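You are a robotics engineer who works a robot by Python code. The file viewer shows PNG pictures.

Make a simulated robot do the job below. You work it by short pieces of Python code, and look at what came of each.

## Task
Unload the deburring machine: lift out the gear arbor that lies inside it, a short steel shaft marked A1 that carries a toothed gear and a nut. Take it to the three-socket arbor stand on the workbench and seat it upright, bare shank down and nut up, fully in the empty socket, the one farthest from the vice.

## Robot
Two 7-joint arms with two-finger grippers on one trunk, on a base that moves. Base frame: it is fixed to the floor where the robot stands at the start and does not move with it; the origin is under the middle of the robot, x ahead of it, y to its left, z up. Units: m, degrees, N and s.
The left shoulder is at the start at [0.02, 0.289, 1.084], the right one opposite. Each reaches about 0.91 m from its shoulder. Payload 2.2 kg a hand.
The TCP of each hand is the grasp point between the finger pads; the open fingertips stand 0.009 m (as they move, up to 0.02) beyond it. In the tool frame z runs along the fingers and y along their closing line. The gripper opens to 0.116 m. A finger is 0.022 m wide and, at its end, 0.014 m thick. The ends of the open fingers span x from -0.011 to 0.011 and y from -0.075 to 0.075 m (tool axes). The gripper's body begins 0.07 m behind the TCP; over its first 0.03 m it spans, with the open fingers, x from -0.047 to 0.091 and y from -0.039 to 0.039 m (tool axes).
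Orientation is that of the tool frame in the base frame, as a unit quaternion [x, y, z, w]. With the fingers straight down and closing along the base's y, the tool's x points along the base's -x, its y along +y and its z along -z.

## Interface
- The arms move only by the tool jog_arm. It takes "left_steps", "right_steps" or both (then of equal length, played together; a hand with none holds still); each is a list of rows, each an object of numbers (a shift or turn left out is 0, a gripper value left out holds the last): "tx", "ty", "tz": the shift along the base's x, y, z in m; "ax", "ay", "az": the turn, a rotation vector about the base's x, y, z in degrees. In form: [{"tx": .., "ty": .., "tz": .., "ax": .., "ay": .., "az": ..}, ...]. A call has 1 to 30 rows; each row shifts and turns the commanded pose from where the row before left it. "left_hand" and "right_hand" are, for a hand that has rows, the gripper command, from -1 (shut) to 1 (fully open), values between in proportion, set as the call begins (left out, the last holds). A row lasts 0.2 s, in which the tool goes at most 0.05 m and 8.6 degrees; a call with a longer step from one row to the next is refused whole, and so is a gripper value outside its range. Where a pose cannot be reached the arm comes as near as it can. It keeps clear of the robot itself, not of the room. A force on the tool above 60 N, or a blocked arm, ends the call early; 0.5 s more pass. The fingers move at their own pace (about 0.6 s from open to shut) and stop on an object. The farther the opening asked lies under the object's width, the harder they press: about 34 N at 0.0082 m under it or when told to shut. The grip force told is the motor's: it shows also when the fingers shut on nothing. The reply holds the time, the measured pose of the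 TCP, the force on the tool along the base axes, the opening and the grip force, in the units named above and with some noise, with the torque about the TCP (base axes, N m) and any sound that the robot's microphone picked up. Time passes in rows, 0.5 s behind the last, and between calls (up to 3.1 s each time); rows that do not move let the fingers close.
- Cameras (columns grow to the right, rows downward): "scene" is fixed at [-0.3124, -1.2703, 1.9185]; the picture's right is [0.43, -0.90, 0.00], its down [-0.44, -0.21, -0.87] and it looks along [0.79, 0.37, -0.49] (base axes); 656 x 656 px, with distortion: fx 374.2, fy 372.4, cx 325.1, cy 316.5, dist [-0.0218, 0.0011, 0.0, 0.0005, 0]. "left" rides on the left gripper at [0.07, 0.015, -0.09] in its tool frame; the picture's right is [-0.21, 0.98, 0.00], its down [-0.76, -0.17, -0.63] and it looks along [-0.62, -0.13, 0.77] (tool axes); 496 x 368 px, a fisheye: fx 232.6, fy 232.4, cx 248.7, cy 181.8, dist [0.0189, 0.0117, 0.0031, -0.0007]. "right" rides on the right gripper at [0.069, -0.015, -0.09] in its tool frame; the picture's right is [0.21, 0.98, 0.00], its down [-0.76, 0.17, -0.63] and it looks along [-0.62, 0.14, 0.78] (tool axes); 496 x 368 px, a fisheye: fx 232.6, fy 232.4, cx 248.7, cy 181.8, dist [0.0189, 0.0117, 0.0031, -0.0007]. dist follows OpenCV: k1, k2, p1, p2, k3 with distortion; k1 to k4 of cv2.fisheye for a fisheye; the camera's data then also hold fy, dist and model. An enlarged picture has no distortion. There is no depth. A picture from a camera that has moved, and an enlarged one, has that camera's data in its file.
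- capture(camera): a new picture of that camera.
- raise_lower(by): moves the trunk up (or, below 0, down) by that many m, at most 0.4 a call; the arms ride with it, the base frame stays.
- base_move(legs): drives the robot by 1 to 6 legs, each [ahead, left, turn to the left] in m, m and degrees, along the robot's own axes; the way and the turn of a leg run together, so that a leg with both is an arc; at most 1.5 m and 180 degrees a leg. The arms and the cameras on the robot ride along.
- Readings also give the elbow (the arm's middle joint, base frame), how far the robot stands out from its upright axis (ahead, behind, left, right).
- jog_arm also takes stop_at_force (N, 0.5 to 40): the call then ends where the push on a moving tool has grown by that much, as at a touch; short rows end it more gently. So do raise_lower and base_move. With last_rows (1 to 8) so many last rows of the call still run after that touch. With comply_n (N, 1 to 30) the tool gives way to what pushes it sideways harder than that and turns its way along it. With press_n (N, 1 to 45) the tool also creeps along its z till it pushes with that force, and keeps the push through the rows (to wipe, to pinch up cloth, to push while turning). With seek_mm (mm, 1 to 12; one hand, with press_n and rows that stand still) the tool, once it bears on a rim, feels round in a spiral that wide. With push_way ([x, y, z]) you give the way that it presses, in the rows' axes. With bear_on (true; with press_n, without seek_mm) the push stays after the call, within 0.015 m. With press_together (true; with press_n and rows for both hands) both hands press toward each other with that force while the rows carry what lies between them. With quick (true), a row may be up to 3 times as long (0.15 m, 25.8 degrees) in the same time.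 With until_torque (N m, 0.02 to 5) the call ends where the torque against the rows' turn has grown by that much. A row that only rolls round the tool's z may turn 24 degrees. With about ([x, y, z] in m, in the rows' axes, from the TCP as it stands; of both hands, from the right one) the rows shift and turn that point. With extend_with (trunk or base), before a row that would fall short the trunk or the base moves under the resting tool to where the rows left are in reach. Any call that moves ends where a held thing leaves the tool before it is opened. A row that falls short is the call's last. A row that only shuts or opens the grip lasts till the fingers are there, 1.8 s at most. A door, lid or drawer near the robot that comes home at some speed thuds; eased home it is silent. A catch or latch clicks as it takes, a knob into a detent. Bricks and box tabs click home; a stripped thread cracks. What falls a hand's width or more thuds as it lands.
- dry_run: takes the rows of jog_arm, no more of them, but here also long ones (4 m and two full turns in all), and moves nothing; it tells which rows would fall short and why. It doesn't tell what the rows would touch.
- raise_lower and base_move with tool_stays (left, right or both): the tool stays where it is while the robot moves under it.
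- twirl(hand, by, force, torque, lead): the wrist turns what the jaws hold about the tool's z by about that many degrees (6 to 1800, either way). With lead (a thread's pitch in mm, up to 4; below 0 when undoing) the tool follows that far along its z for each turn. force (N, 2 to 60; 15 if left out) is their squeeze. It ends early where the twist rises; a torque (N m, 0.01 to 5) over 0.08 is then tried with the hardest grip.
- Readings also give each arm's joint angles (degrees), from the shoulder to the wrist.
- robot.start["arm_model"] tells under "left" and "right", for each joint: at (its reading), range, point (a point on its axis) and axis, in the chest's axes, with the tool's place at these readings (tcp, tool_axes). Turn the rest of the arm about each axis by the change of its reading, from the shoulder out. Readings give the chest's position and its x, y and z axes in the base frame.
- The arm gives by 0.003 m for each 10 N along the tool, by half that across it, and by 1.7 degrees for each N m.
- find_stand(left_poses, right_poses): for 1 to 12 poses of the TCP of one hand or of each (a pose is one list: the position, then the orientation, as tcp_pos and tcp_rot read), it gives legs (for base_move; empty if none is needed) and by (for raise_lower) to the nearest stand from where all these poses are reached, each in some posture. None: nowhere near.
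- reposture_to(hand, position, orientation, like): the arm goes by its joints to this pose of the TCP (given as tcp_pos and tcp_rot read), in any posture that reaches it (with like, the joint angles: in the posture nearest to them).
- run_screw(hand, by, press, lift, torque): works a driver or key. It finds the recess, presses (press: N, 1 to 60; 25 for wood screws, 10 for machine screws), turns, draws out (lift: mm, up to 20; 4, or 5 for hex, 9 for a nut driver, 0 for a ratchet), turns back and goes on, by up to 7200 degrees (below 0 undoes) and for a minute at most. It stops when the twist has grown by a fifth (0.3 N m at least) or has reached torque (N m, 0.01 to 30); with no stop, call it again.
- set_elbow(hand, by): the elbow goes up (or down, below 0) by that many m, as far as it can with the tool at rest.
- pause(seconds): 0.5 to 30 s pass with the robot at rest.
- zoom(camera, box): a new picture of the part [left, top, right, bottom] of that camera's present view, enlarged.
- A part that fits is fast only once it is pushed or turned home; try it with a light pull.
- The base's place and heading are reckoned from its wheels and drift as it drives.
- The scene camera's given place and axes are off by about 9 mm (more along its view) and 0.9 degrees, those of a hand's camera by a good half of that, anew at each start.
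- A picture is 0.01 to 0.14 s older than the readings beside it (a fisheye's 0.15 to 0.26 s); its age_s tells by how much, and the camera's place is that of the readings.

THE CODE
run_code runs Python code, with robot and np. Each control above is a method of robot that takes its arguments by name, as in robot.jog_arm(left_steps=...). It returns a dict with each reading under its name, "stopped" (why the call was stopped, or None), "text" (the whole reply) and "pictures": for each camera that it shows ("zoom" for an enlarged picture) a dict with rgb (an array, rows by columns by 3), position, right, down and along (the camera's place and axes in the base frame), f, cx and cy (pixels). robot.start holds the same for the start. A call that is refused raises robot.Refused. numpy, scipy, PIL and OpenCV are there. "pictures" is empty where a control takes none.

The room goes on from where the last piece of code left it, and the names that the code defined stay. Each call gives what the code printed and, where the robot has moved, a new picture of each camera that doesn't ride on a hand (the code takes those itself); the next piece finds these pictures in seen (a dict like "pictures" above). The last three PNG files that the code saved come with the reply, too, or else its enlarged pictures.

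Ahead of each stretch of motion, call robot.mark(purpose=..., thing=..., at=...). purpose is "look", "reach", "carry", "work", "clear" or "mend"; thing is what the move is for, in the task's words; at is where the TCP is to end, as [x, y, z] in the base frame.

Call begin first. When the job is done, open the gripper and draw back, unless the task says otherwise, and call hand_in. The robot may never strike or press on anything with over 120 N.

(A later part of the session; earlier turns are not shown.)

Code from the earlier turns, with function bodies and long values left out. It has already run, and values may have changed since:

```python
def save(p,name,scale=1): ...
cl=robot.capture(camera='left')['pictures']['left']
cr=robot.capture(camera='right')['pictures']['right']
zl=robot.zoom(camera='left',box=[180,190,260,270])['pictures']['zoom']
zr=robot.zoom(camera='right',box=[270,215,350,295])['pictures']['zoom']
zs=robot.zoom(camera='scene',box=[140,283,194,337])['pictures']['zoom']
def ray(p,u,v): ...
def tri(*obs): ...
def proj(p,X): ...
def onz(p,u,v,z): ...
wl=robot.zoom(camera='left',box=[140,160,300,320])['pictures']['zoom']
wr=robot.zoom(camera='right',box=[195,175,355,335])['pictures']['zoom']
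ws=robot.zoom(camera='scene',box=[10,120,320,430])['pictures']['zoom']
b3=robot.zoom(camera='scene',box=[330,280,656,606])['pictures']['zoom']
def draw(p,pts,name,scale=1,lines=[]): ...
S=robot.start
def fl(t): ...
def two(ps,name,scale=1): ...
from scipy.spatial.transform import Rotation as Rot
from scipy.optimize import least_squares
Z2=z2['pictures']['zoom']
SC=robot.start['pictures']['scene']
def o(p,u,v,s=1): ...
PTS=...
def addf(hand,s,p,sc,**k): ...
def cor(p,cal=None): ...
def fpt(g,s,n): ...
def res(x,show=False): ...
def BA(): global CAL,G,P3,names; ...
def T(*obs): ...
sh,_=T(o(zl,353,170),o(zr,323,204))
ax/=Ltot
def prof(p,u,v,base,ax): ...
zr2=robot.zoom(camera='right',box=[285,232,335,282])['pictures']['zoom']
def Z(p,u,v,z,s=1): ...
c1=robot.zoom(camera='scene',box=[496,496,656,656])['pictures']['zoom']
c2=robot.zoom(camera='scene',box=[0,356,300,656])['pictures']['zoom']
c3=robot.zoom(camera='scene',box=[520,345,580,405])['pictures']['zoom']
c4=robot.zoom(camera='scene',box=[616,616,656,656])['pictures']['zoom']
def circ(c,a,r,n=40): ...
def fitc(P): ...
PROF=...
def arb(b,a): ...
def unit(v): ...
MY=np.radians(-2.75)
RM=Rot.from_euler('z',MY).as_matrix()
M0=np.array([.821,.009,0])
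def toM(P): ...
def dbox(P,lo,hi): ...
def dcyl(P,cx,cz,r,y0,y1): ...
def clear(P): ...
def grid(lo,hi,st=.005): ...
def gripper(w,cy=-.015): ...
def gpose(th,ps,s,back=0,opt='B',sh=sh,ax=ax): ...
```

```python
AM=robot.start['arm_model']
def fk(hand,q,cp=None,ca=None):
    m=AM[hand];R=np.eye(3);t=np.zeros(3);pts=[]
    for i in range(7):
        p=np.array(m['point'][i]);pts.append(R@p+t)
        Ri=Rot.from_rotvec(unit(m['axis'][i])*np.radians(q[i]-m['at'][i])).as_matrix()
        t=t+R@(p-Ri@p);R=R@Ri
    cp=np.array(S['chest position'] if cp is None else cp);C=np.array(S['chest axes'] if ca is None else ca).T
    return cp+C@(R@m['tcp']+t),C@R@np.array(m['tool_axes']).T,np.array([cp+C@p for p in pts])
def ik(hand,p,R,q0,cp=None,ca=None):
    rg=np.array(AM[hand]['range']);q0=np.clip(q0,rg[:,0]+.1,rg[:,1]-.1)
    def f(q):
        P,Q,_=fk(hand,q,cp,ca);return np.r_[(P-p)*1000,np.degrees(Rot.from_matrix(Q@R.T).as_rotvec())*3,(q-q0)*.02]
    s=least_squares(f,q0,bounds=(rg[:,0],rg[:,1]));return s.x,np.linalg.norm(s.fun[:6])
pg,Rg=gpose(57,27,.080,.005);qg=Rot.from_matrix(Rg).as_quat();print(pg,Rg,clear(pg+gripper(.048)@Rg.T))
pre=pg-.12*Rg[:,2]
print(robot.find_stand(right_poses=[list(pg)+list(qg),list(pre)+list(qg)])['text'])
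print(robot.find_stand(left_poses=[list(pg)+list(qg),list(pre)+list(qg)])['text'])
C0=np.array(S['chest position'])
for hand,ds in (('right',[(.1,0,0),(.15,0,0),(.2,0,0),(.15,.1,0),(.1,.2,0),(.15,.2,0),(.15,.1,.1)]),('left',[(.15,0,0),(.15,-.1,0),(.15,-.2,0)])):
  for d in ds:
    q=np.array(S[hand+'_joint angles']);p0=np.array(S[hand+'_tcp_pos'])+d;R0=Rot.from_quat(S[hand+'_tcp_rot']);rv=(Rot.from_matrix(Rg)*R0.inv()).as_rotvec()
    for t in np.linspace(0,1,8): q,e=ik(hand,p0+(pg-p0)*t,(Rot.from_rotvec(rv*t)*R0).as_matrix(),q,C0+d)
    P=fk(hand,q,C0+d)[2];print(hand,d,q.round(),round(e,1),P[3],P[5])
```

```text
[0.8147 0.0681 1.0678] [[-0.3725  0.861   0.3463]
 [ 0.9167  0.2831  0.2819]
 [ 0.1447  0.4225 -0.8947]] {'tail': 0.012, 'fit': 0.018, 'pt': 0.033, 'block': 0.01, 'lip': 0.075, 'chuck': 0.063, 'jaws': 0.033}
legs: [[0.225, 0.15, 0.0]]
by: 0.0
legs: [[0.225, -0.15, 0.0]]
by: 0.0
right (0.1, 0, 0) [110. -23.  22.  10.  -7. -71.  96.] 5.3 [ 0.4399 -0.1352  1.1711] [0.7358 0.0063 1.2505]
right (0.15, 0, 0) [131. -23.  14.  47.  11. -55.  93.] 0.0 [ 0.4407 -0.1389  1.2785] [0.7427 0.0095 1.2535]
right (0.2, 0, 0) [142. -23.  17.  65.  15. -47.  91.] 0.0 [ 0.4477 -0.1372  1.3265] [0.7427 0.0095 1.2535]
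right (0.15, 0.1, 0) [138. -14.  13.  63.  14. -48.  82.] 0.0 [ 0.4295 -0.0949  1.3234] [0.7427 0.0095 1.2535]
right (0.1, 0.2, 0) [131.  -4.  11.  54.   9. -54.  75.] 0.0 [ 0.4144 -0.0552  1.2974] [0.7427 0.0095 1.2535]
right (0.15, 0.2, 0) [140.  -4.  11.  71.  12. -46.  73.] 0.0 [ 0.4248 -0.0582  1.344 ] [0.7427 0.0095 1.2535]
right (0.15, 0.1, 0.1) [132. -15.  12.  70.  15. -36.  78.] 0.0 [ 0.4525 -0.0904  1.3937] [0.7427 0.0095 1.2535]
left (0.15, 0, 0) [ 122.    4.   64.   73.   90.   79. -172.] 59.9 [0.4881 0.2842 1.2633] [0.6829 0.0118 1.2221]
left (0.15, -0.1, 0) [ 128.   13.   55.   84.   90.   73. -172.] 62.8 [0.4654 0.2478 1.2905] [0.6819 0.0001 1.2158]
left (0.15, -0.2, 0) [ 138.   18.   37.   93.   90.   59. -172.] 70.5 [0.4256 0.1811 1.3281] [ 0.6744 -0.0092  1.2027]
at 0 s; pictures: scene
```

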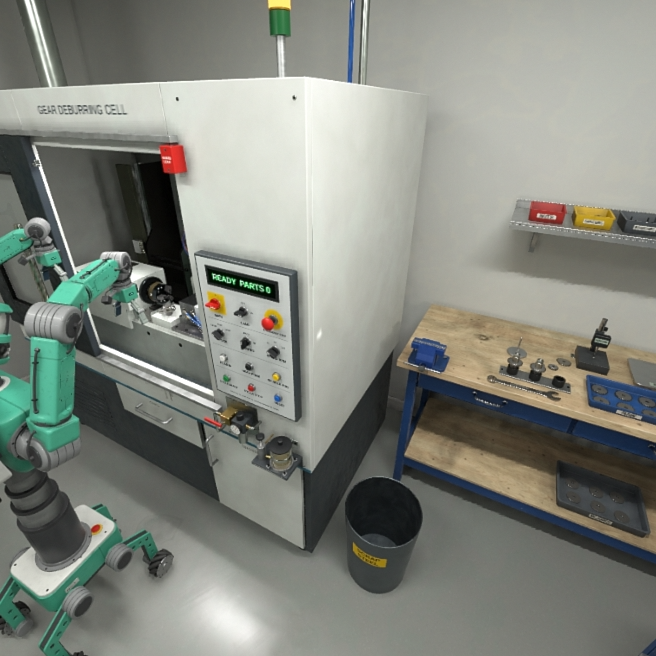

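```python
print(T(o(cl,680,216,2),o(cr,925,404,2)),T(o(cl,652,100,2),o(cr,941,324,2)))
hd=T(o(cl,652,100,2),o(cr,941,324,2))[0]
print(proj(cor(ws),[hd[0],hd[1],1.4])*1.5, proj(cor(ws),[hd[0],hd[1],1.2])*1.5)
def rz(a): return Rot.from_euler('z',a,degrees=True).as_matrix()
Lp=np.array(S['left_tcp_pos'])+gripper(.116,.015)@Rot.from_quat(S['left_tcp_rot']).as_matrix().T
for leg in [(.05,-.05,30),(.06,-.06,28),(.07,-.08,25),(.04,-.08,35)]:
    out=[]
    for t in np.linspace(0,1,7):
        P=Lp@rz(leg[2]*t).T+[leg[0]*t,leg[1]*t,0]
        out.append((round(np.hypot(P[:,0]-hd[0],P[:,1]-hd[1]).min()-.014,3),round(dbox(P,[.54,.33,0],[1,1,2]).min(),3)))
    cp=rz(leg[2])@C0+[leg[0],leg[1],0];ca=rz(leg[2]).T
    q=np.array(S['right_joint angles']);p0,R0,_=fk('right',q,cp,ca);R0=Rot.from_matrix(R0);rv=(Rot.from_matrix(Rg)*R0.inv()).as_rotvec()
    for t in np.linspace(0,1,8): q,e=ik('right',p0+(pg-p0)*t,(Rot.from_rotvec(rv*t)*R0).as_matrix(),q,cp,ca)
    print(leg,np.array(out).T,p0,q.round(),e,fk('right',q,cp,ca)[2][3])
d1=robot.zoom(camera='scene',box=[100,140,230,310])['pictures']['zoom'];d1['cam']='scene'
d1['rgb']=(255*(d1['rgb']/255.)**.5)
W=pg-.21*Rg[:,2]
draw(cor(d1),[pg,W,W+[0,0,.05],W-.1*Rg[:,2]+[0,0,.05]],'zs.png',1.5)
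```

```text
(array([0.5363, 0.3772, 1.087 ]), [0.0016, 0.0016]) (array([0.4539, 0.3755, 1.0381]), [0.0007, 0.0007])
[ 69.6028 436.0122] [126.3892 577.371 ]
(0.05, -0.05, 30) [[ 0.031  0.001 -0.     0.001  0.018  0.034  0.059]
 [ 0.051  0.056  0.072  0.086  0.106  0.131  0.159]] [0.5115 0.035  1.2624] [135.  -1.  -4.  62.  11. -48.  94.] 0.0027480588263440724 [ 0.4499 -0.1447  1.3193]
(0.06, -0.06, 28) [[ 0.031  0.004  0.009 -0.008  0.008  0.022  0.037]
 [ 0.051  0.053  0.067  0.079  0.092  0.112  0.134]] [0.5242 0.0088 1.2624] [134.  -4.  -2.  59.  11. -49.  95.] 0.0029677805091355377 [ 0.4515 -0.1504  1.3129]
(0.07, -0.08, 25) [[ 0.031  0.011  0.002  0.004 -0.004  0.01   0.023]
 [ 0.051  0.05   0.06   0.07   0.079  0.089  0.104]] [ 0.5372 -0.0356  1.2624] [130.  -8.   0.  52.  10. -52.  98.] 0.0038845186287776627 [ 0.4546 -0.1615  1.2939]
(0.04, -0.08, 35) [[ 0.031  0.005 -0.     0.022  0.045  0.071  0.108]
 [ 0.051  0.062  0.085  0.105  0.135  0.17   0.208]] [0.4924 0.0449 1.2624] [135.   1.  -6.  62.  10. -47.  95.] 0.002909051563035787 [ 0.4541 -0.152   1.3205]
at 0 s; pictures: zs.png
```

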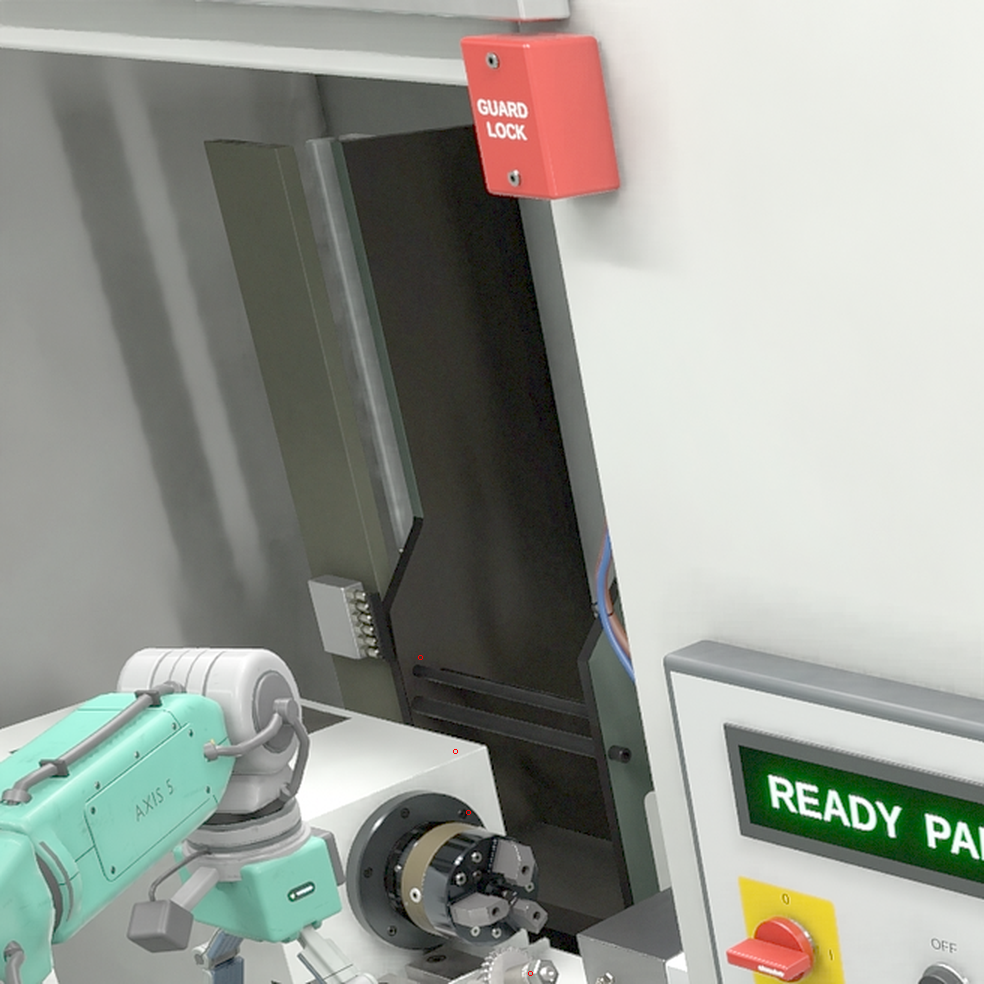

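```python
def ease(n):
    v=np.array([min(i+.6,n-i-.4,2.6) for i in range(n)]);return np.r_[0,np.cumsum(v)/v.sum()]
def rows_from(Ps,Rs):
    out=[]
    for i in range(len(Ps)-1):
        d=Ps[i+1]-Ps[i];r=np.degrees((Rs[i+1]*Rs[i].inv()).as_rotvec())
        out.append(dict(zip(('tx','ty','tz','ax','ay','az'),map(float,np.r_[d,r]))))
    return out
def path(p0,R0,p1,R1,n,via=None):
    p0,p1=np.array(p0),np.array(p1);rv=(R1*R0.inv()).as_rotvec();ts=ease(n)
    if via is None: Ps=[p0+(p1-p0)*t for t in ts]
    else:
        u=np.linspace(0,1,200)[:,None];B=(1-u)**2*p0+2*u*(1-u)*np.array(via)+u**2*p1
        s=np.r_[0,np.cumsum(np.linalg.norm(np.diff(B,axis=0),axis=1))];s/=s[-1]
        Ps=[np.array([np.interp(t,s,B[:,k]) for k in range(3)]) for t in ts]
    return rows_from(Ps,[Rot.from_rotvec(rv*t)*R0 for t in ts])
def mx(rows): return max(np.linalg.norm([r['tx'],r['ty'],r['tz']]) for r in rows),max(np.linalg.norm([r['ax'],r['ay'],r['az']]) for r in rows)
def pose(r,h='right'): return np.array(r[h+'_tcp_pos']),Rot.from_quat(r[h+'_tcp_rot'])
leg=[.125,0,15]
A=np.array([.69,0.0,1.23]);A0=rz(-leg[2])@(A-[leg[0],leg[1],0]);RA0=Rot.from_matrix(rz(-leg[2])@Rg)
rr=path(*pose(S),A0,RA0,13);pl,Rl=pose(S,'left');Lst=np.array([.28,.25,1.25]);ll=path(pl,Rl,Lst,Rl,13)
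print(A0,mx(rr),mx(ll));print(robot.dry_run(left_steps=ll,right_steps=rr)['text'])
q,e=ik('left',Lst,Rl.as_matrix(),np.array(S['left_joint angles']));print(q,e,fk('left',q)[2])
P=(Lp-pl+Lst)@rz(15).T+[leg[0],0,0];print(np.hypot(P[:,0]-hd[0],P[:,1]-hd[1]).min()-.014)
```

```text
[ 0.5457 -0.1462  1.23  ] (np.float64(0.009561580438043938), np.float64(8.238526488656976)) (np.float64(0.01767743915210719), np.float64(0.0))
every row is in reach
[ 162.0967   44.5587   68.1906  109.1574  146.6751  104.7325 -117.8887] 0.007948681118169942 [[0.0196 0.2162 1.0841]
 [0.0196 0.2891 1.0842]
 [0.0435 0.3657 1.1582]
 [0.1167 0.5239 1.3468]
 [0.1773 0.4458 1.3993]
 [0.2803 0.2504 1.4576]
 [0.2803 0.2504 1.4026]]
0.07359012286707219
at 0 s; pictures: scene
```

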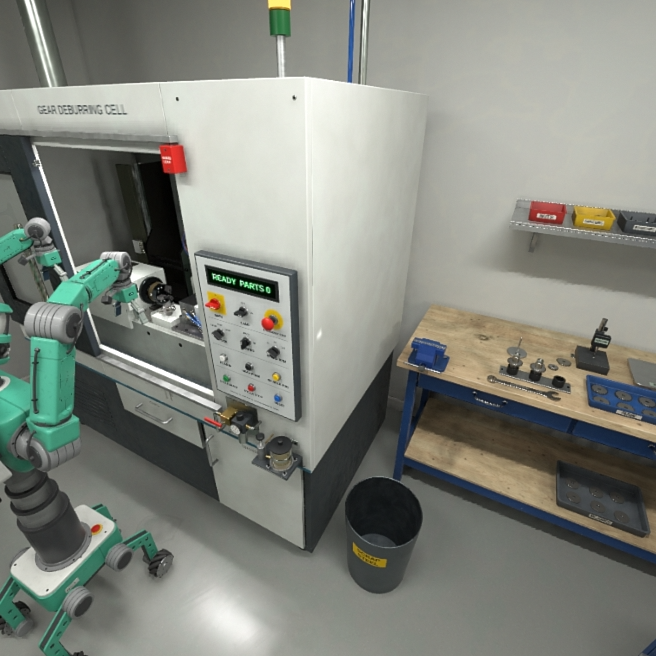

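```python
robot.mark(purpose='reach',thing='gear arbor A1',at=[float(v) for v in A0])
r=robot.jog_arm(left_steps=ll,right_steps=rr,right_hand=-0.14);print(r['text'])
def cap(c):
    p=robot.capture(camera=c)['pictures'][c];p['cam']=c;return p
def zoom(c,box):
    p=robot.zoom(camera=c,box=[int(b) for b in box])['pictures']['zoom'];p['cam']=c;return p
r1=r;e1=cap('right');draw(cor(e1),[P3[k] for k in P3],'r.png',2,arb(sh,ax))
u,v=proj(cor(e1),sh+.05*ax);e1z=zoom('right',[u-55,v-55,u+55,v+55]);draw(cor(e1z),[P3[k] for k in P3],'zr.png',2,arb(sh,ax))
```

```text
t: 3.9
left_tcp_pos: [0.2795, 0.2494, 1.2538]
left_tcp_rot: [0.001, 1.0, -0.001, -0.001]
left_ft_force: [0.1, 0.2, -0.3]
left_torque: [0.04, -0.04, 0.0]
left_grip_width: 0.1146
left_gripper_force: 0.0
left_joint angles: [159.2, 45.2, 73.2, 109.0, 146.2, 106.7, -114.8]
left_elbow: [0.1287, 0.523, 1.3425]
right_tcp_pos: [0.5424, -0.148, 1.2321]
right_tcp_rot: [0.655, 0.72, 0.21, 0.091]
right_ft_force: [-0.7, -0.6, 0.5]
right_torque: [0.01, 0.01, 0.04]
right_grip_width: 0.0488
right_gripper_force: 0.1
right_joint angles: [168.8, -8.2, 6.3, 85.1, 16.0, -57.7, 88.3]
right_elbow: [0.121, -0.2325, 1.4322]
left joints allow a turn about the tool's z of: [70.0, -290.0]
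right joints allow a turn about the tool's z of: [70.0, -310.0]
trunk travel left (down, up): [-0.227, 0.263]
robot x, y, heading: [0.0015, 0.0005, 0.1]
stands out: [0.585, 0.274, 0.603, 0.352]
chest position: [0.004, 0.0008, 1.0827]
chest axes: [[1.0, 0.0, -0.0027], [0.0, 1.0, -0.0016], [0.0027, 0.0016, 1.0]]
Traceback (most recent call last):
  File "code18", line 9, in <module>
    u,v=proj(cor(e1),sh+.05*ax);e1z=zoom('right',[u-55,v-55,u+55,v+55]);draw(cor(e1z),[P3[k] for k in P3],'zr.png',2,arb(sh,ax))
                                    ~~~~^^^^^^^^^^^^^^^^^^^^^^^^^^^^^^^
  File "code18", line 7, in zoom
    p=robot.zoom(camera=c,box=[int(b) for b in box])['pictures']['zoom'];p['cam']=c;return p
      ~~~~~~~~~~^^^^^^^^^^^^^^^^^^^^^^^^^^^^^^^^^^^^
Refused: -52 is not a number from 0 to 368
at 4 s; pictures: scene, r.png
```

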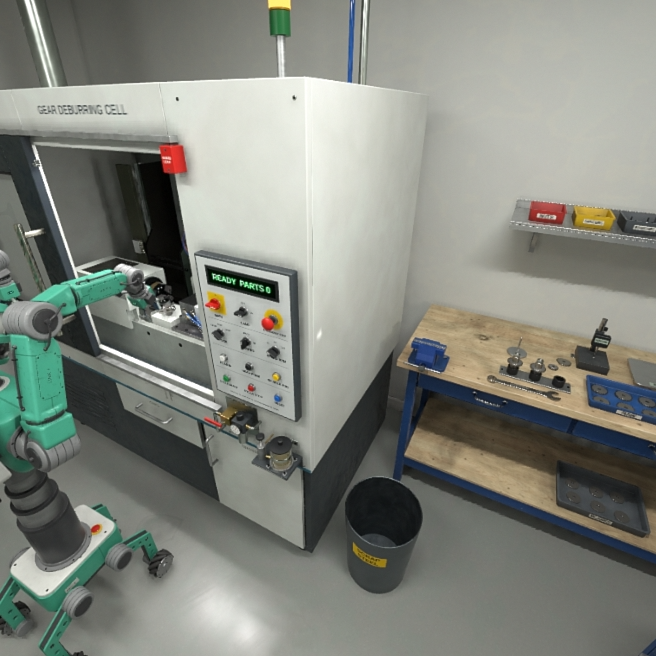

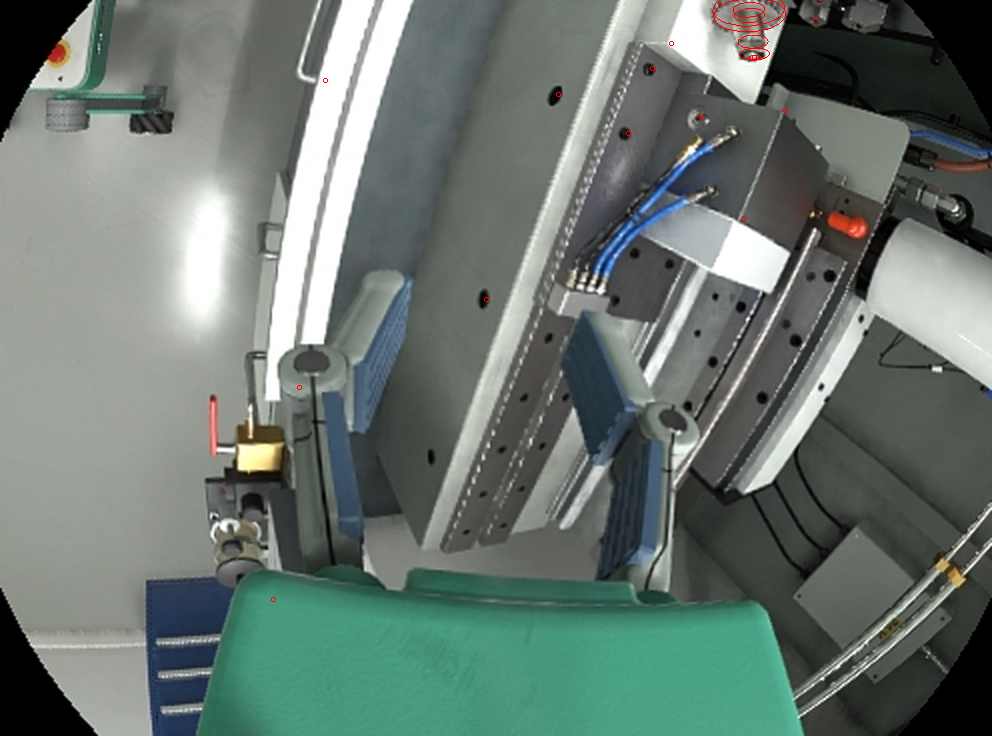

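```python
print('cabinet',Z(e1,146,580,0,2),Z(e1,220,579,0,2),'wall',Z(e1,100,631,0,2),Z(e1,10,631,0,2))
print('wheel',Z(e1,174,125,.05,2))
def zoomat(c,u,v,h):
    W,H=(656,656) if c=='scene' else (496,368)
    u=min(max(u,h),W-h);v=min(max(v,h),H-h);return zoom(c,[round(u-h),round(v-h),round(u+h),round(v+h)])
e1a=zoomat('right',345,70,80);save(e1a,'zr.png',2)
e1b=zoomat('right',245,190,110);save(e1b,'zl.png',2)
e1c=zoomat('right',420,110,76);save(e1c,'zs.png',1.5)
for z in (1.1,1.15,1.2,1.25):print(Z(e1,870,290,z,2))
```

```text
cabinet [-0.0252 -2.0387  0.    ] [ 0.3234 -2.0777  0.    ] wall [-0.3964 -2.4861  0.    ] [-0.9086 -2.4648  0.    ]
wheel [ 0.2783 -0.2025  0.05  ]
[ 1.3321 -0.0923  1.1   ]
[ 1.1387 -0.0925  1.15  ]
[ 0.9453 -0.0926  1.2   ]
[ 0.7519 -0.0927  1.25  ]
at 4 s; pictures: zr.png, zl.png, zs.png
```

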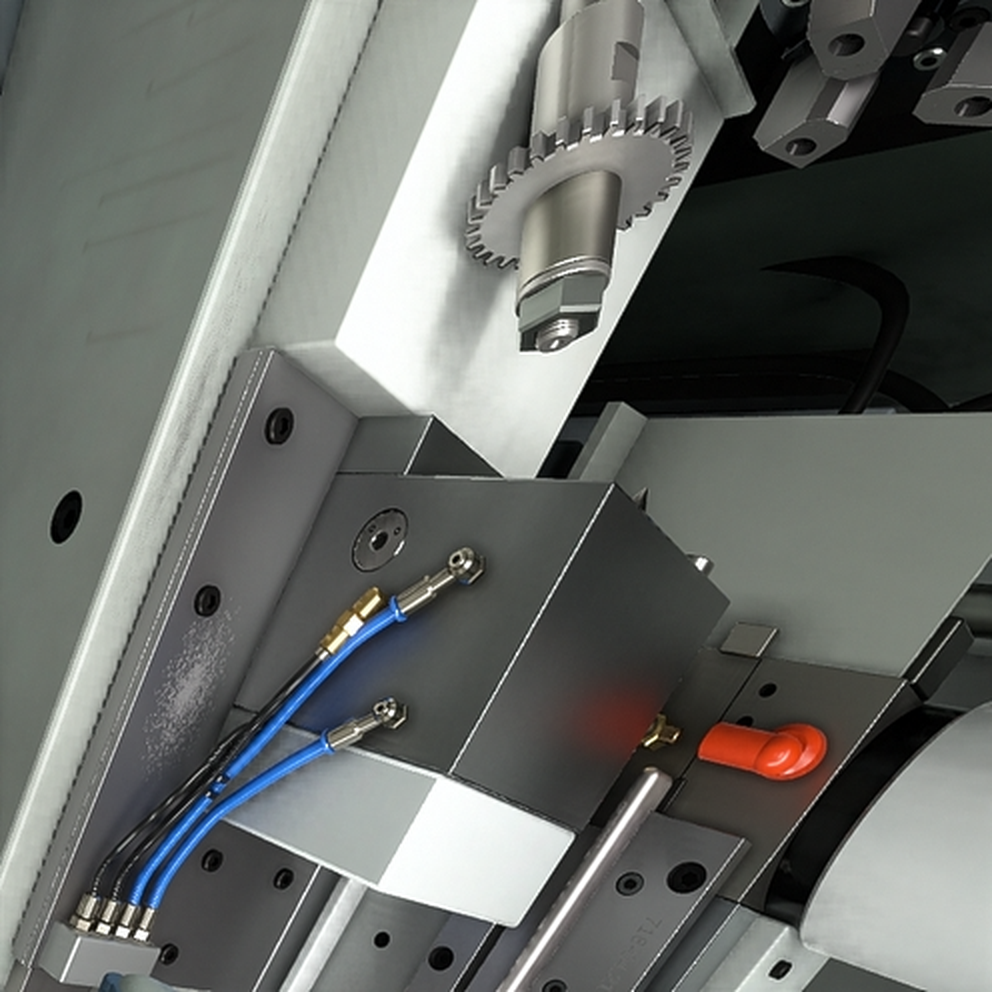

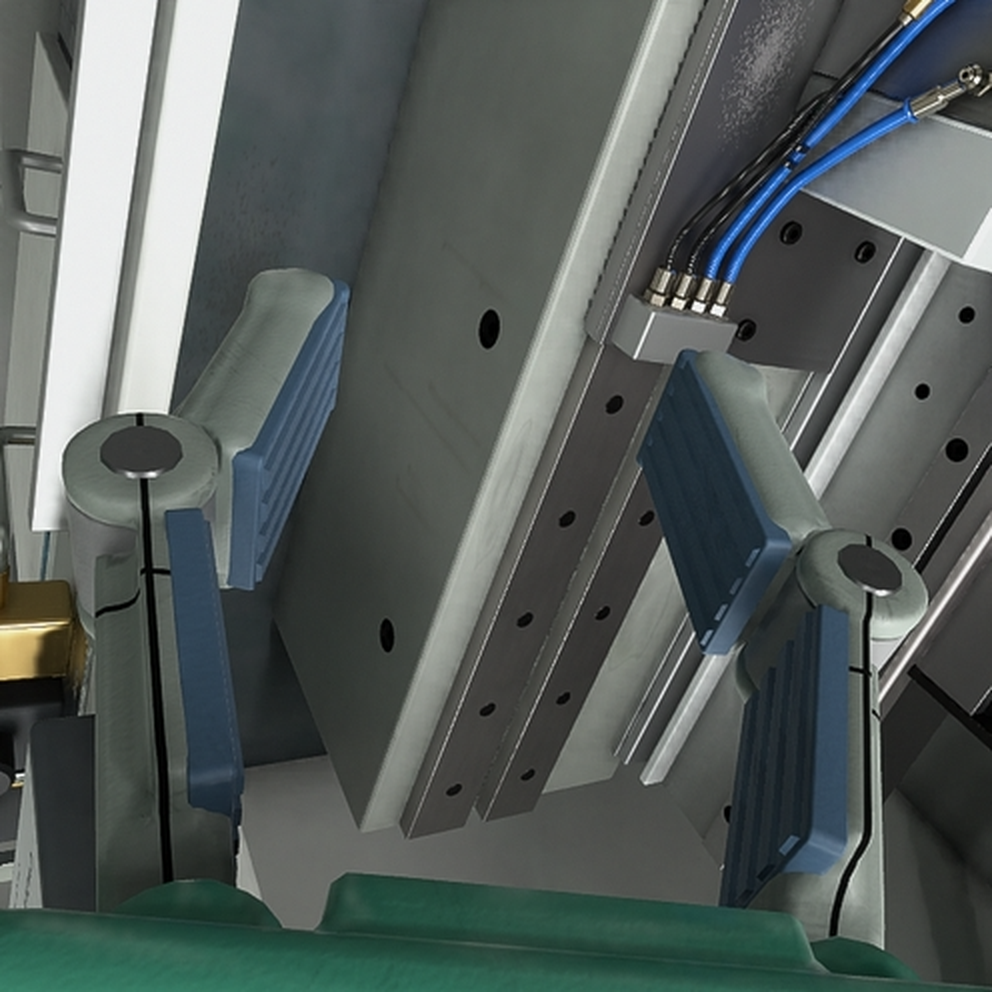

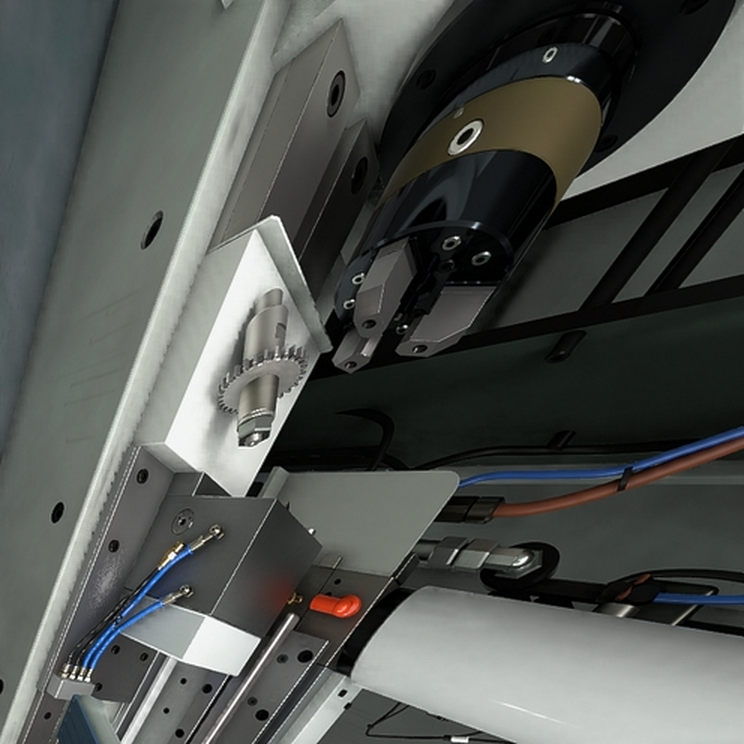

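```python
for n,ob in dict(tip=o(e1a,557,343,2),corner=o(e1a,336,343,2),screw1=o(e1a,282,426,2),screw2=o(e1a,209,601,2),boltA=o(e1a,66,517,2),boltC=o(e1b,489,329,2),plate=o(e1a,380,540,2),
  tail=o(e1a,616,483,2),tail2=o(e1a,451,774,2),jaw=o(e1a,847,44,2),jaw2=o(e1a,801,147,2),ring=o(e1c,465,137,1.5),boltB=o(e1c,152,230,1.5)).items(): PTS[n].append(ob)
BA()
def ontool(p,u,v,x,r):
    O,d=ray(cor(p),u,v);P,R=pose(r);O=R.inv().apply(O-P);d=R.inv().apply(d);return (O+d*(x-O[0])/d[0]).round(4)
for n,uv,xx in [('pin',(141,450),.012),('tn',(349,285),.011),('rn',(262,452),.011),('rf',(255,586),-.011),('pin',(871,568),.012),('tn',(683,351),.011),('tf',(637,459),-.011),('rn',(766,542),.011),('rf',(704,651),-.011),('out',(63,458),.011),('out',(925,600),.011)]:
    print(n,ontool(*o(e1b,*uv,2),xx,r1))
```

```text
tip right [-2.1 -0.3]
right 1 pin scene [-0.6 -1.6]
right 1 rn scene [1.5 1. ]
25.53327454151289 {'scene': array([-0.0003,  0.0025, -0.0069,  0.0078,  0.0014,  0.005 ]), 'left': array([-0.003 , -0.0045, -0.0036,  0.0026,  0.0052, -0.0031]), 'right': array([ 0.0039,  0.0211, -0.0008, -0.0022, -0.0013, -0.0095])} [ 0.0121  0.0609 -0.0368  0.0111  0.0652  0.0093 -0.0287  0.0518]
[0.0016 0.0017 0.0011 0.002  0.0031 0.0038 0.0014 0.002  0.0017 0.0003 0.0011 0.0015 0.0011 0.0013 0.0013 0.0003 0.0011 0.0016 0.0005 0.0005 0.0017
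 0.0001 0.0005 0.0016 0.0016 0.0004]
tip [0.8179 0.0488 1.0704] [0.0017 0.0007 0.0022]
corner [0.7663 0.0333 1.0214] [0.0016 0.0007 0.0023]
screw1 [0.7767 0.0116 0.9988] [0.0016 0.0006 0.0024]
screw2 [ 0.7731 -0.0536  0.999 ] [0.0016 0.0006 0.0024]
boltA [ 0.7342 -0.0368  0.9314] [0.0015 0.0006 0.0026]
boltB [0.7449 0.183  0.9317] [0.0016 0.0011 0.0026]
boltC [ 0.7237 -0.2562  0.9311] [0.0023 0.0017 0.0038]
plate [ 0.8161 -0.0152  1.0358] [0.0017 0.0006 0.0023]
tail [0.8193 0.0083 1.1148] [0.0016 0.0007 0.002 ]
tail2 [ 0.8192 -0.0887  1.1122] [0.002  0.0007 0.0022]
ring [0.8211 0.1967 1.1098] [0.0016 0.001  0.0021]
jaw [0.8433 0.1285 1.0988] [0.003  0.0019 0.0026]
jaw2 [0.882  0.1257 1.0785] [0.0031 0.0018 0.0027]
cornerL [0.7729 0.166  1.0216] [0.0017 0.001  0.0025]
h1 [ 0.5641 -0.0688  0.6221] [0.0014 0.0009 0.0038]
h2 [0.5744 0.1409 0.6222] [0.0016 0.0013 0.0039]
dr [0.5837 0.3139 0.5124] [0.002  0.002  0.0047]
seam [0.605  0.3199 0.0907] [0.0027 0.0026 0.0072]
door [0.5387 0.3288 0.8718] [0.0013 0.0012 0.003 ]
head [0.7372 0.2944 0.9316] [0.0018 0.0013 0.0028]
sillR [ 0.5467 -0.3865  0.8971] [0.0017 0.0016 0.003 ]
green [ 0.4933 -0.5147  1.0713] [0.0013 0.0014 0.0023]
pin [ 0.012  -0.0421 -0.0254]
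tn [ 0.011  -0.0265  0.0176]
rn [ 0.011  -0.0308 -0.0215]
rf [-0.011  -0.0305 -0.0211]
pin [ 0.012   0.0395 -0.0252]
tn [0.011  0.0241 0.0177]
tf [-0.011  0.024  0.018]
rn [ 0.011   0.0275 -0.0226]
rf [-0.011   0.0284 -0.0212]
out [ 0.011  -0.049  -0.0273]
out [ 0.011   0.0459 -0.028 ]
at 4 s; pictures: none, as the robot has not moved
```

```python
def gripper(w,cy=-.015):
    f=[]
    for z,yi,yo in [(.02,0,.014),(.01,.001,.016),(0,.002,.017),(-.01,.003,.018),(-.02,.004,.024),(-.03,.004,.025),(-.04,.002,.021),(-.055,0,.017),(-.07,0,.014)]:
        f+=[[x,w/2+y,z] for x in np.linspace(-.012,.012,5) for y in np.linspace(yi,yo,4)]
    f=np.array(f)
    return np.r_[f,f*[1,-1,1],grid([-.047,-.039,-.12],[.035,.039,-.07]),grid([.055,cy-.024,-.125],[.1,cy+.024,-.078]),grid([-.045,-.045,-.25],[.045,.045,-.12],.01)]
tip=P3['tip'];sh,_=T(o(zl,353,170),o(zr,321,204));ax=unit(tip-sh);sh=tip-.101*ax;print(sh,ax)
for ps in (15,22,28):
    pg,Rg=gpose(70,ps,.079,.004,sh=sh,ax=ax);print(ps,pg,Rg[:,2],clear(pg+gripper(.05)@Rg.T))
robot.mark(purpose='reach',thing='gear arbor A1',at=[float(v) for v in A])
r=robot.base_move(legs=[leg]);print(r['text']);r2=r
e2=cap('right');draw(cor(e2),[P3[k] for k in P3],'r.png',2,arb(sh,ax))
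u,v=proj(cor(e2),sh+.1*ax);e2z=zoomat('right',u,v,80);draw(cor(e2z),[P3[k] for k in P3],'zr.png',2)
```

```text
[0.8057 0.1418 1.033 ] [ 0.1204 -0.9213  0.3697]
15 [0.8143 0.069  1.0661] [ 0.2435  0.0139 -0.9698] {'tail': 0.026, 'fit': 0.041, 'pt': 0.036, 'block': 0.015, 'lip': 0.075, 'chuck': 0.044, 'jaws': 0.022}
22 [0.8139 0.0689 1.066 ] [ 0.3496  0.0413 -0.936 ] {'tail': 0.027, 'fit': 0.037, 'pt': 0.038, 'block': 0.011, 'lip': 0.075, 'chuck': 0.052, 'jaws': 0.03}
28 [0.8135 0.0688 1.0658] [ 0.436   0.0681 -0.8974] {'tail': 0.028, 'fit': 0.034, 'pt': 0.039, 'block': 0.008, 'lip': 0.075, 'chuck': 0.057, 'jaws': 0.035}
t: 5.8
left_tcp_pos: [0.3293, 0.3281, 1.2523]
left_tcp_rot: [-0.128, 0.992, -0.001, -0.002]
left_ft_force: [0.0, 0.1, -0.3]
left_torque: [0.03, -0.03, -0.03]
left_grip_width: 0.1146
left_gripper_force: 0.0
left_joint angles: [159.2, 45.2, 73.2, 109.0, 146.2, 106.8, -114.8]
left_elbow: [0.1114, 0.5546, 1.3413]
right_tcp_pos: [0.6848, 0.0084, 1.2316]
right_tcp_rot: [0.557, 0.798, 0.221, 0.064]
right_ft_force: [0.0, -0.6, -0.6]
right_torque: [0.01, 0.01, 0.0]
right_grip_width: 0.0488
right_gripper_force: 0.0
right_joint angles: [168.8, -8.2, 6.3, 85.1, 16.0, -57.7, 88.3]
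right_elbow: [0.2975, -0.1808, 1.4305]
trunk travel left (down, up): [-0.227, 0.263]
robot x, y, heading: [0.1201, 0.0183, 14.5]
stands out: [0.584, 0.309, 0.604, 0.352]
chest position: [0.1235, 0.0186, 1.0827]
chest axes: [[0.9676, 0.2524, -0.0024], [-0.2524, 0.9676, -0.0015], [0.002, 0.0021, 1.0]]
at 6 s; pictures: scene, r.png, zr.png
```

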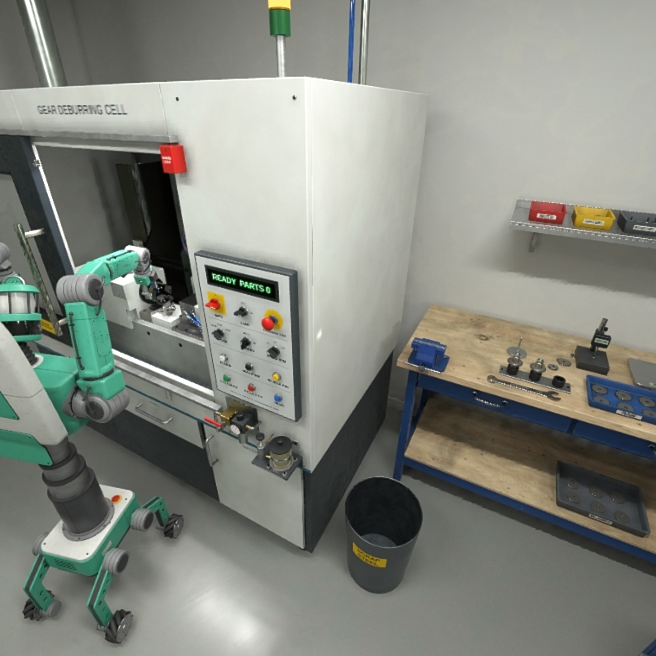

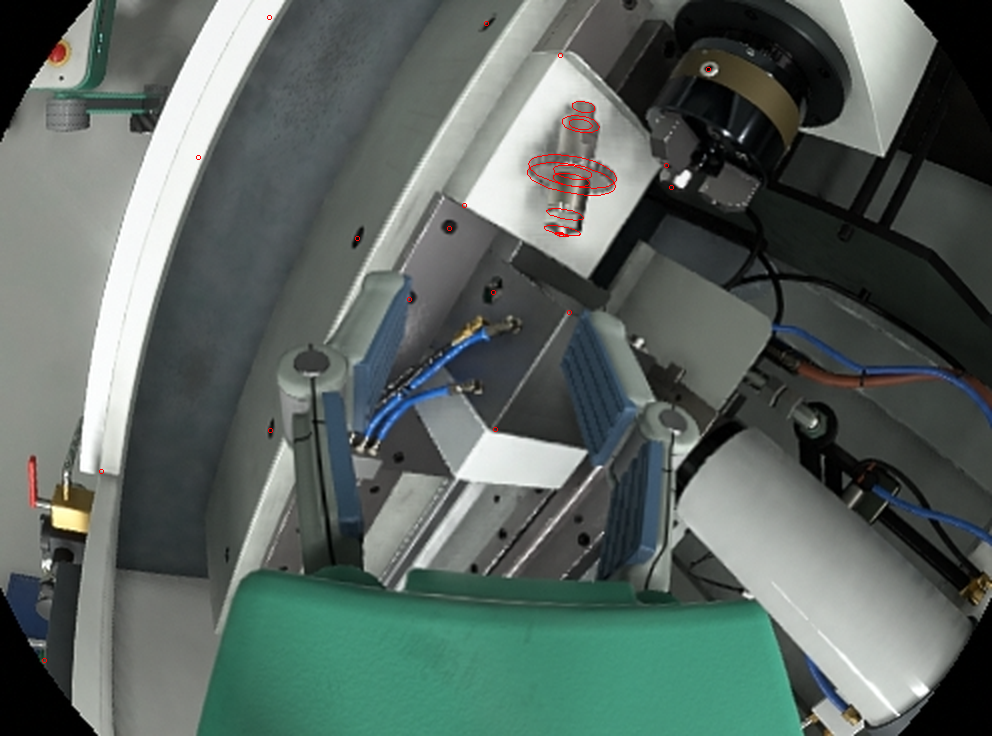

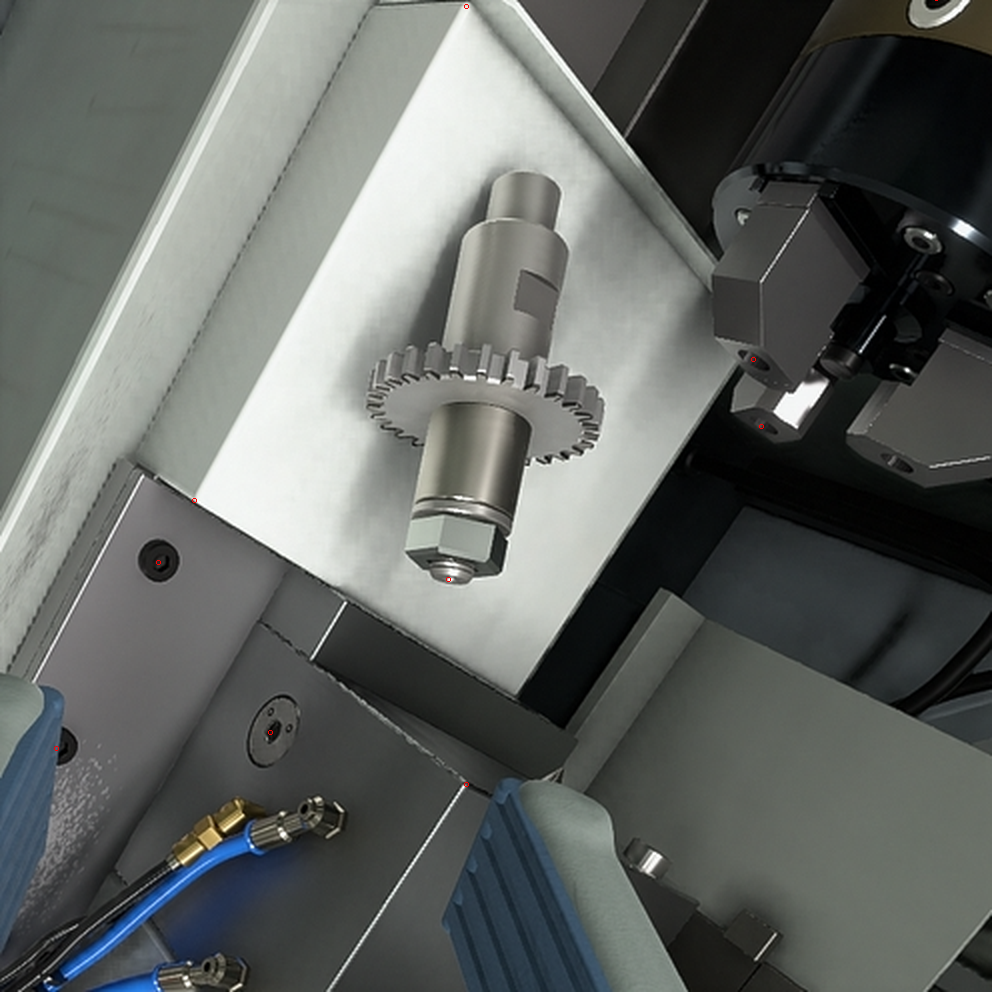

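```python
print('spindle',T(o(e1,867,298,2),o(e2,678,508,2)),'guard',T(o(e1,908,128,2),o(e2,771,322,2)))
pg,Rg=gpose(70,22,.079,.004,sh=sh,ax=ax);RG=Rot.from_matrix(Rg)
pre=pg-.055*Rg[:,2]
rr=path(*pose(r),pre,RG,9,via=pg-.13*Rg[:,2]);print(mx(rr))
t=robot.dry_run(right_steps=rr+path(pre,RG,pg,RG,4))['text'];print(t)
if 'every row' in t:
    robot.mark(purpose='reach',thing='gear arbor A1',at=[float(v) for v in pg])
    r=robot.jog_arm(right_steps=rr);print(r['text']);r3=r
    print(pre-pose(r)[0],np.degrees((RG*pose(r)[1].inv()).as_rotvec()))
    e3=cap('right');draw(cor(e3),[P3[k] for k in P3],'r.png',2)
    u,v=proj(cor(e3),sh+.055*ax);e3z=zoomat('right',u,v,90);draw(cor(e3z),[P3[k] for k in P3],'zr.png',2,arb(sh,ax))
    s3=zoomat('scene',160,295,40);save(s3,'zs.png')
```

```text
spindle (array([ 1.0062, -0.1003,  1.1847]), [0.0004, 0.0004]) guard (array([0.995 , 0.0828, 1.158 ]), [0.0012, 0.0012])
(np.float64(0.02598792602373959), np.float64(2.119026277633942))
every row is in reach
t: 8.0
left_tcp_pos: [0.3297, 0.3282, 1.2522]
left_tcp_rot: [-0.127, 0.992, -0.001, -0.002]
left_ft_force: [-0.1, 0.1, -1.0]
left_torque: [0.02, -0.01, 0.02]
left_grip_width: 0.1146
left_gripper_force: 0.0
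left_joint angles: [159.3, 45.2, 73.3, 109.1, 146.3, 106.8, -114.7]
left_elbow: [0.1114, 0.5546, 1.3413]
right_tcp_pos: [0.7955, 0.0672, 1.1173]
right_tcp_rot: [0.597, 0.782, 0.123, 0.126]
right_ft_force: [0.4, -0.3, -1.3]
right_torque: [-0.04, 0.01, -0.01]
right_grip_width: 0.0488
right_gripper_force: 0.0
right_joint angles: [141.7, -14.7, 6.6, 59.7, -0.7, -61.3, 105.3]
right_elbow: [0.4236, -0.1057, 1.3372]
right joints allow a turn about the tool's z of: [20.0, -300.0]
trunk travel left (down, up): [-0.227, 0.263]
robot x, y, heading: [0.1202, 0.0183, 14.5]
stands out: [0.706, 0.309, 0.604, 0.356]
chest position: [0.1256, 0.0185, 1.0822]
chest axes: [[0.9676, 0.2523, -0.0036], [-0.2523, 0.9676, -0.0021], [0.003, 0.0029, 1.0]]
[-0.0009 -0.0006  0.0002] [-0.0605 -0.3276  0.0601]
at 8 s; pictures: scene, r.png, zr.png, zs.png
```

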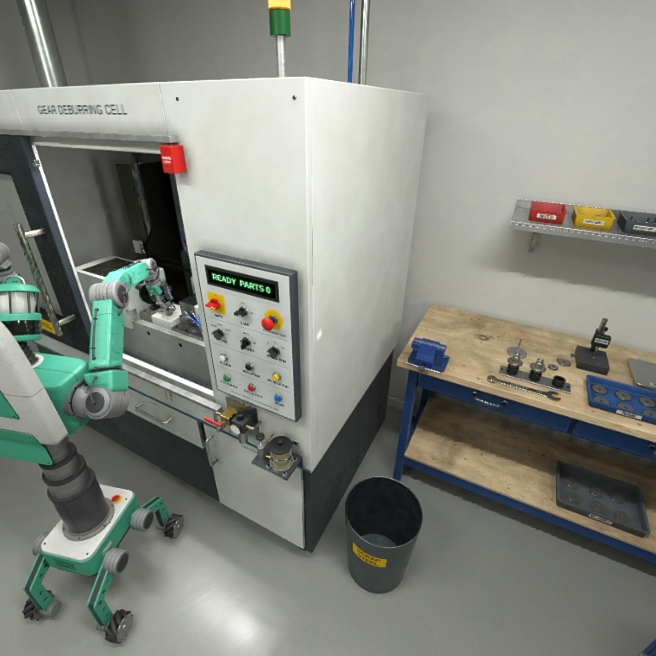

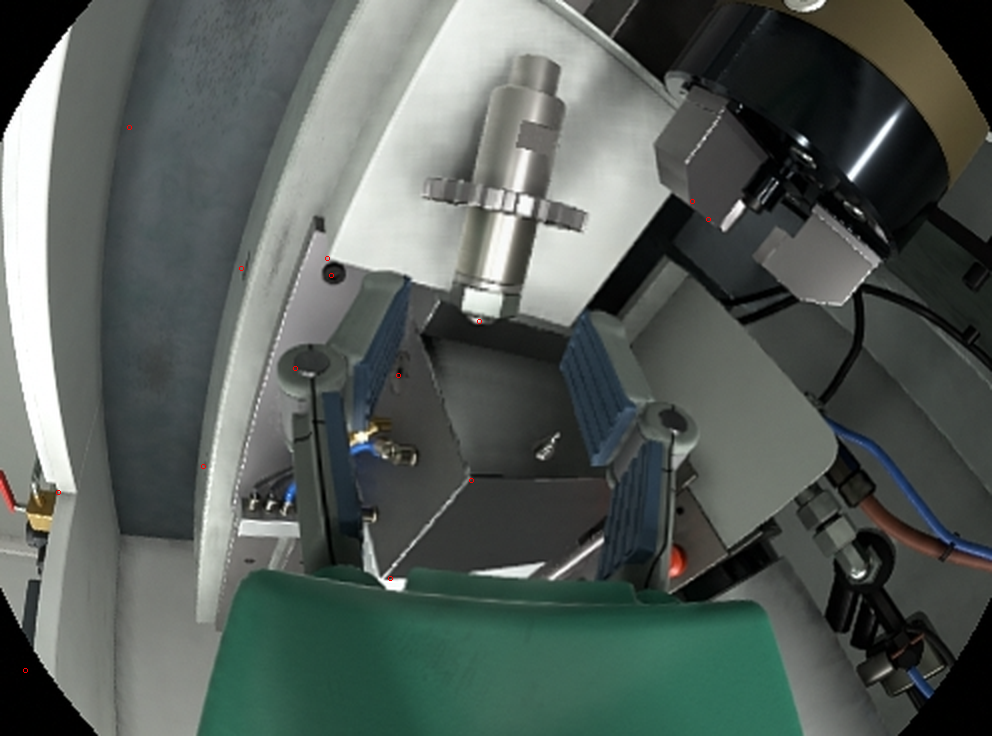

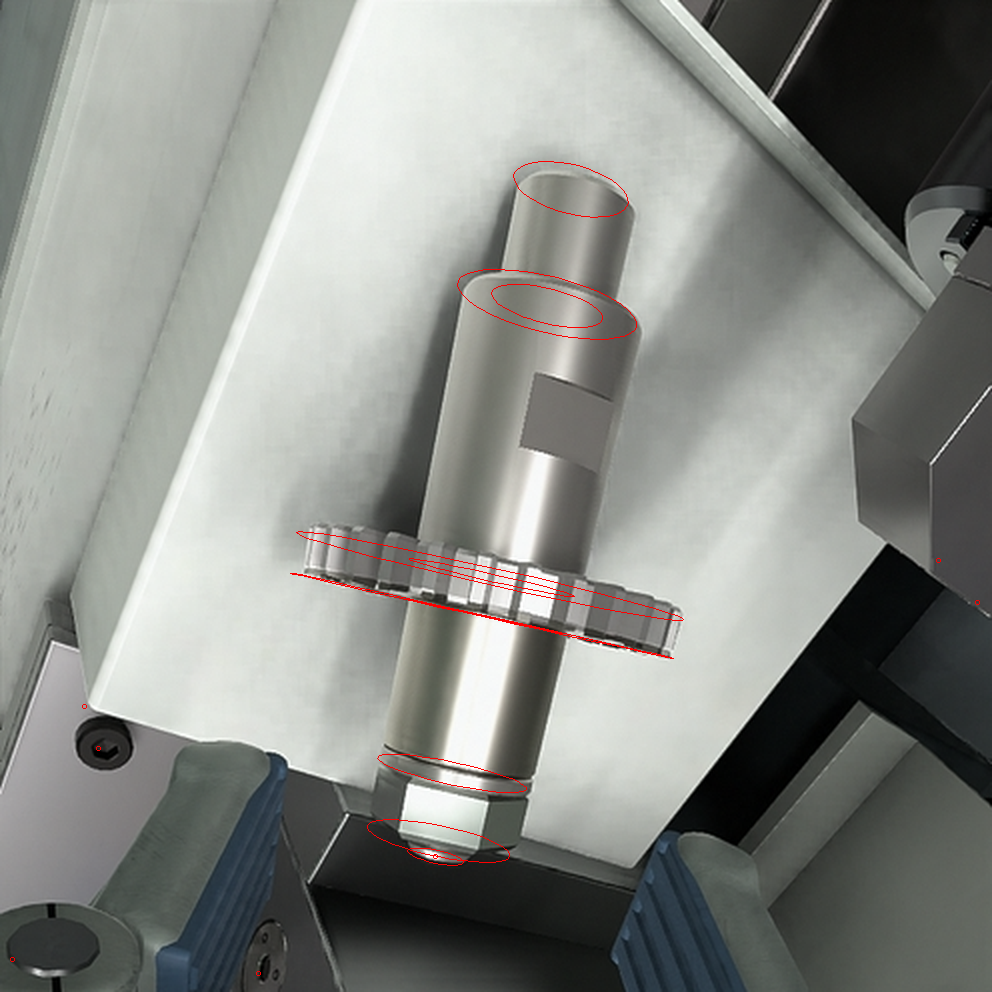

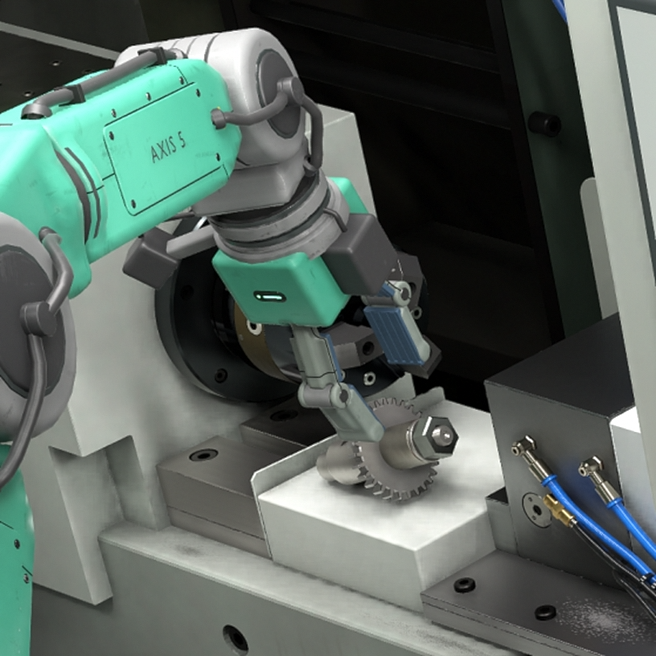

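```python
pg2=pg+.0012*Rg[:,1]
r=robot.jog_arm(right_steps=path(*pose(r),pg2,RG,6));r4=r
def brief(r):
    print({k:r[k] for k in ('stopped','t','right_tcp_pos','right_tcp_rot','right_ft_force','right_torque','right_grip_width','right_gripper_force','right_joint angles','robot x, y, heading','chest position')}); print([l for l in r['text'].split('\n') if not l.startswith(('left','right_','t:','chest','robot x','stands','trunk'))])
brief(r);print(pg2-pose(r)[0])
e4=cap('right');draw(cor(e4),[],'r.png',2,arb(sh,ax))
s4=zoomat('scene',165,303,27);save(s4,'zs.png')
```

```text
{'stopped': None, 't': 9.6, 'right_tcp_pos': [0.8139, 0.069, 1.0653], 'right_tcp_rot': [0.597, 0.781, 0.124, 0.131], 'right_ft_force': [1.0, 0.1, -0.4], 'right_torque': [0.03, 0.01, 0.03], 'right_grip_width': 0.0488, 'right_gripper_force': 0.0, 'right_joint angles': [137.0, -15.4, 5.2, 60.2, -1.0, -55.9, 105.5], 'robot x, y, heading': [0.1201, 0.0183, 14.5], 'chest position': [0.1256, 0.0186, 1.0822]}
["right joints allow a turn about the tool's z of: [20.0, -300.0]"]
[0.001  0.0002 0.0011]
at 10 s; pictures: scene, r.png, zs.png
```

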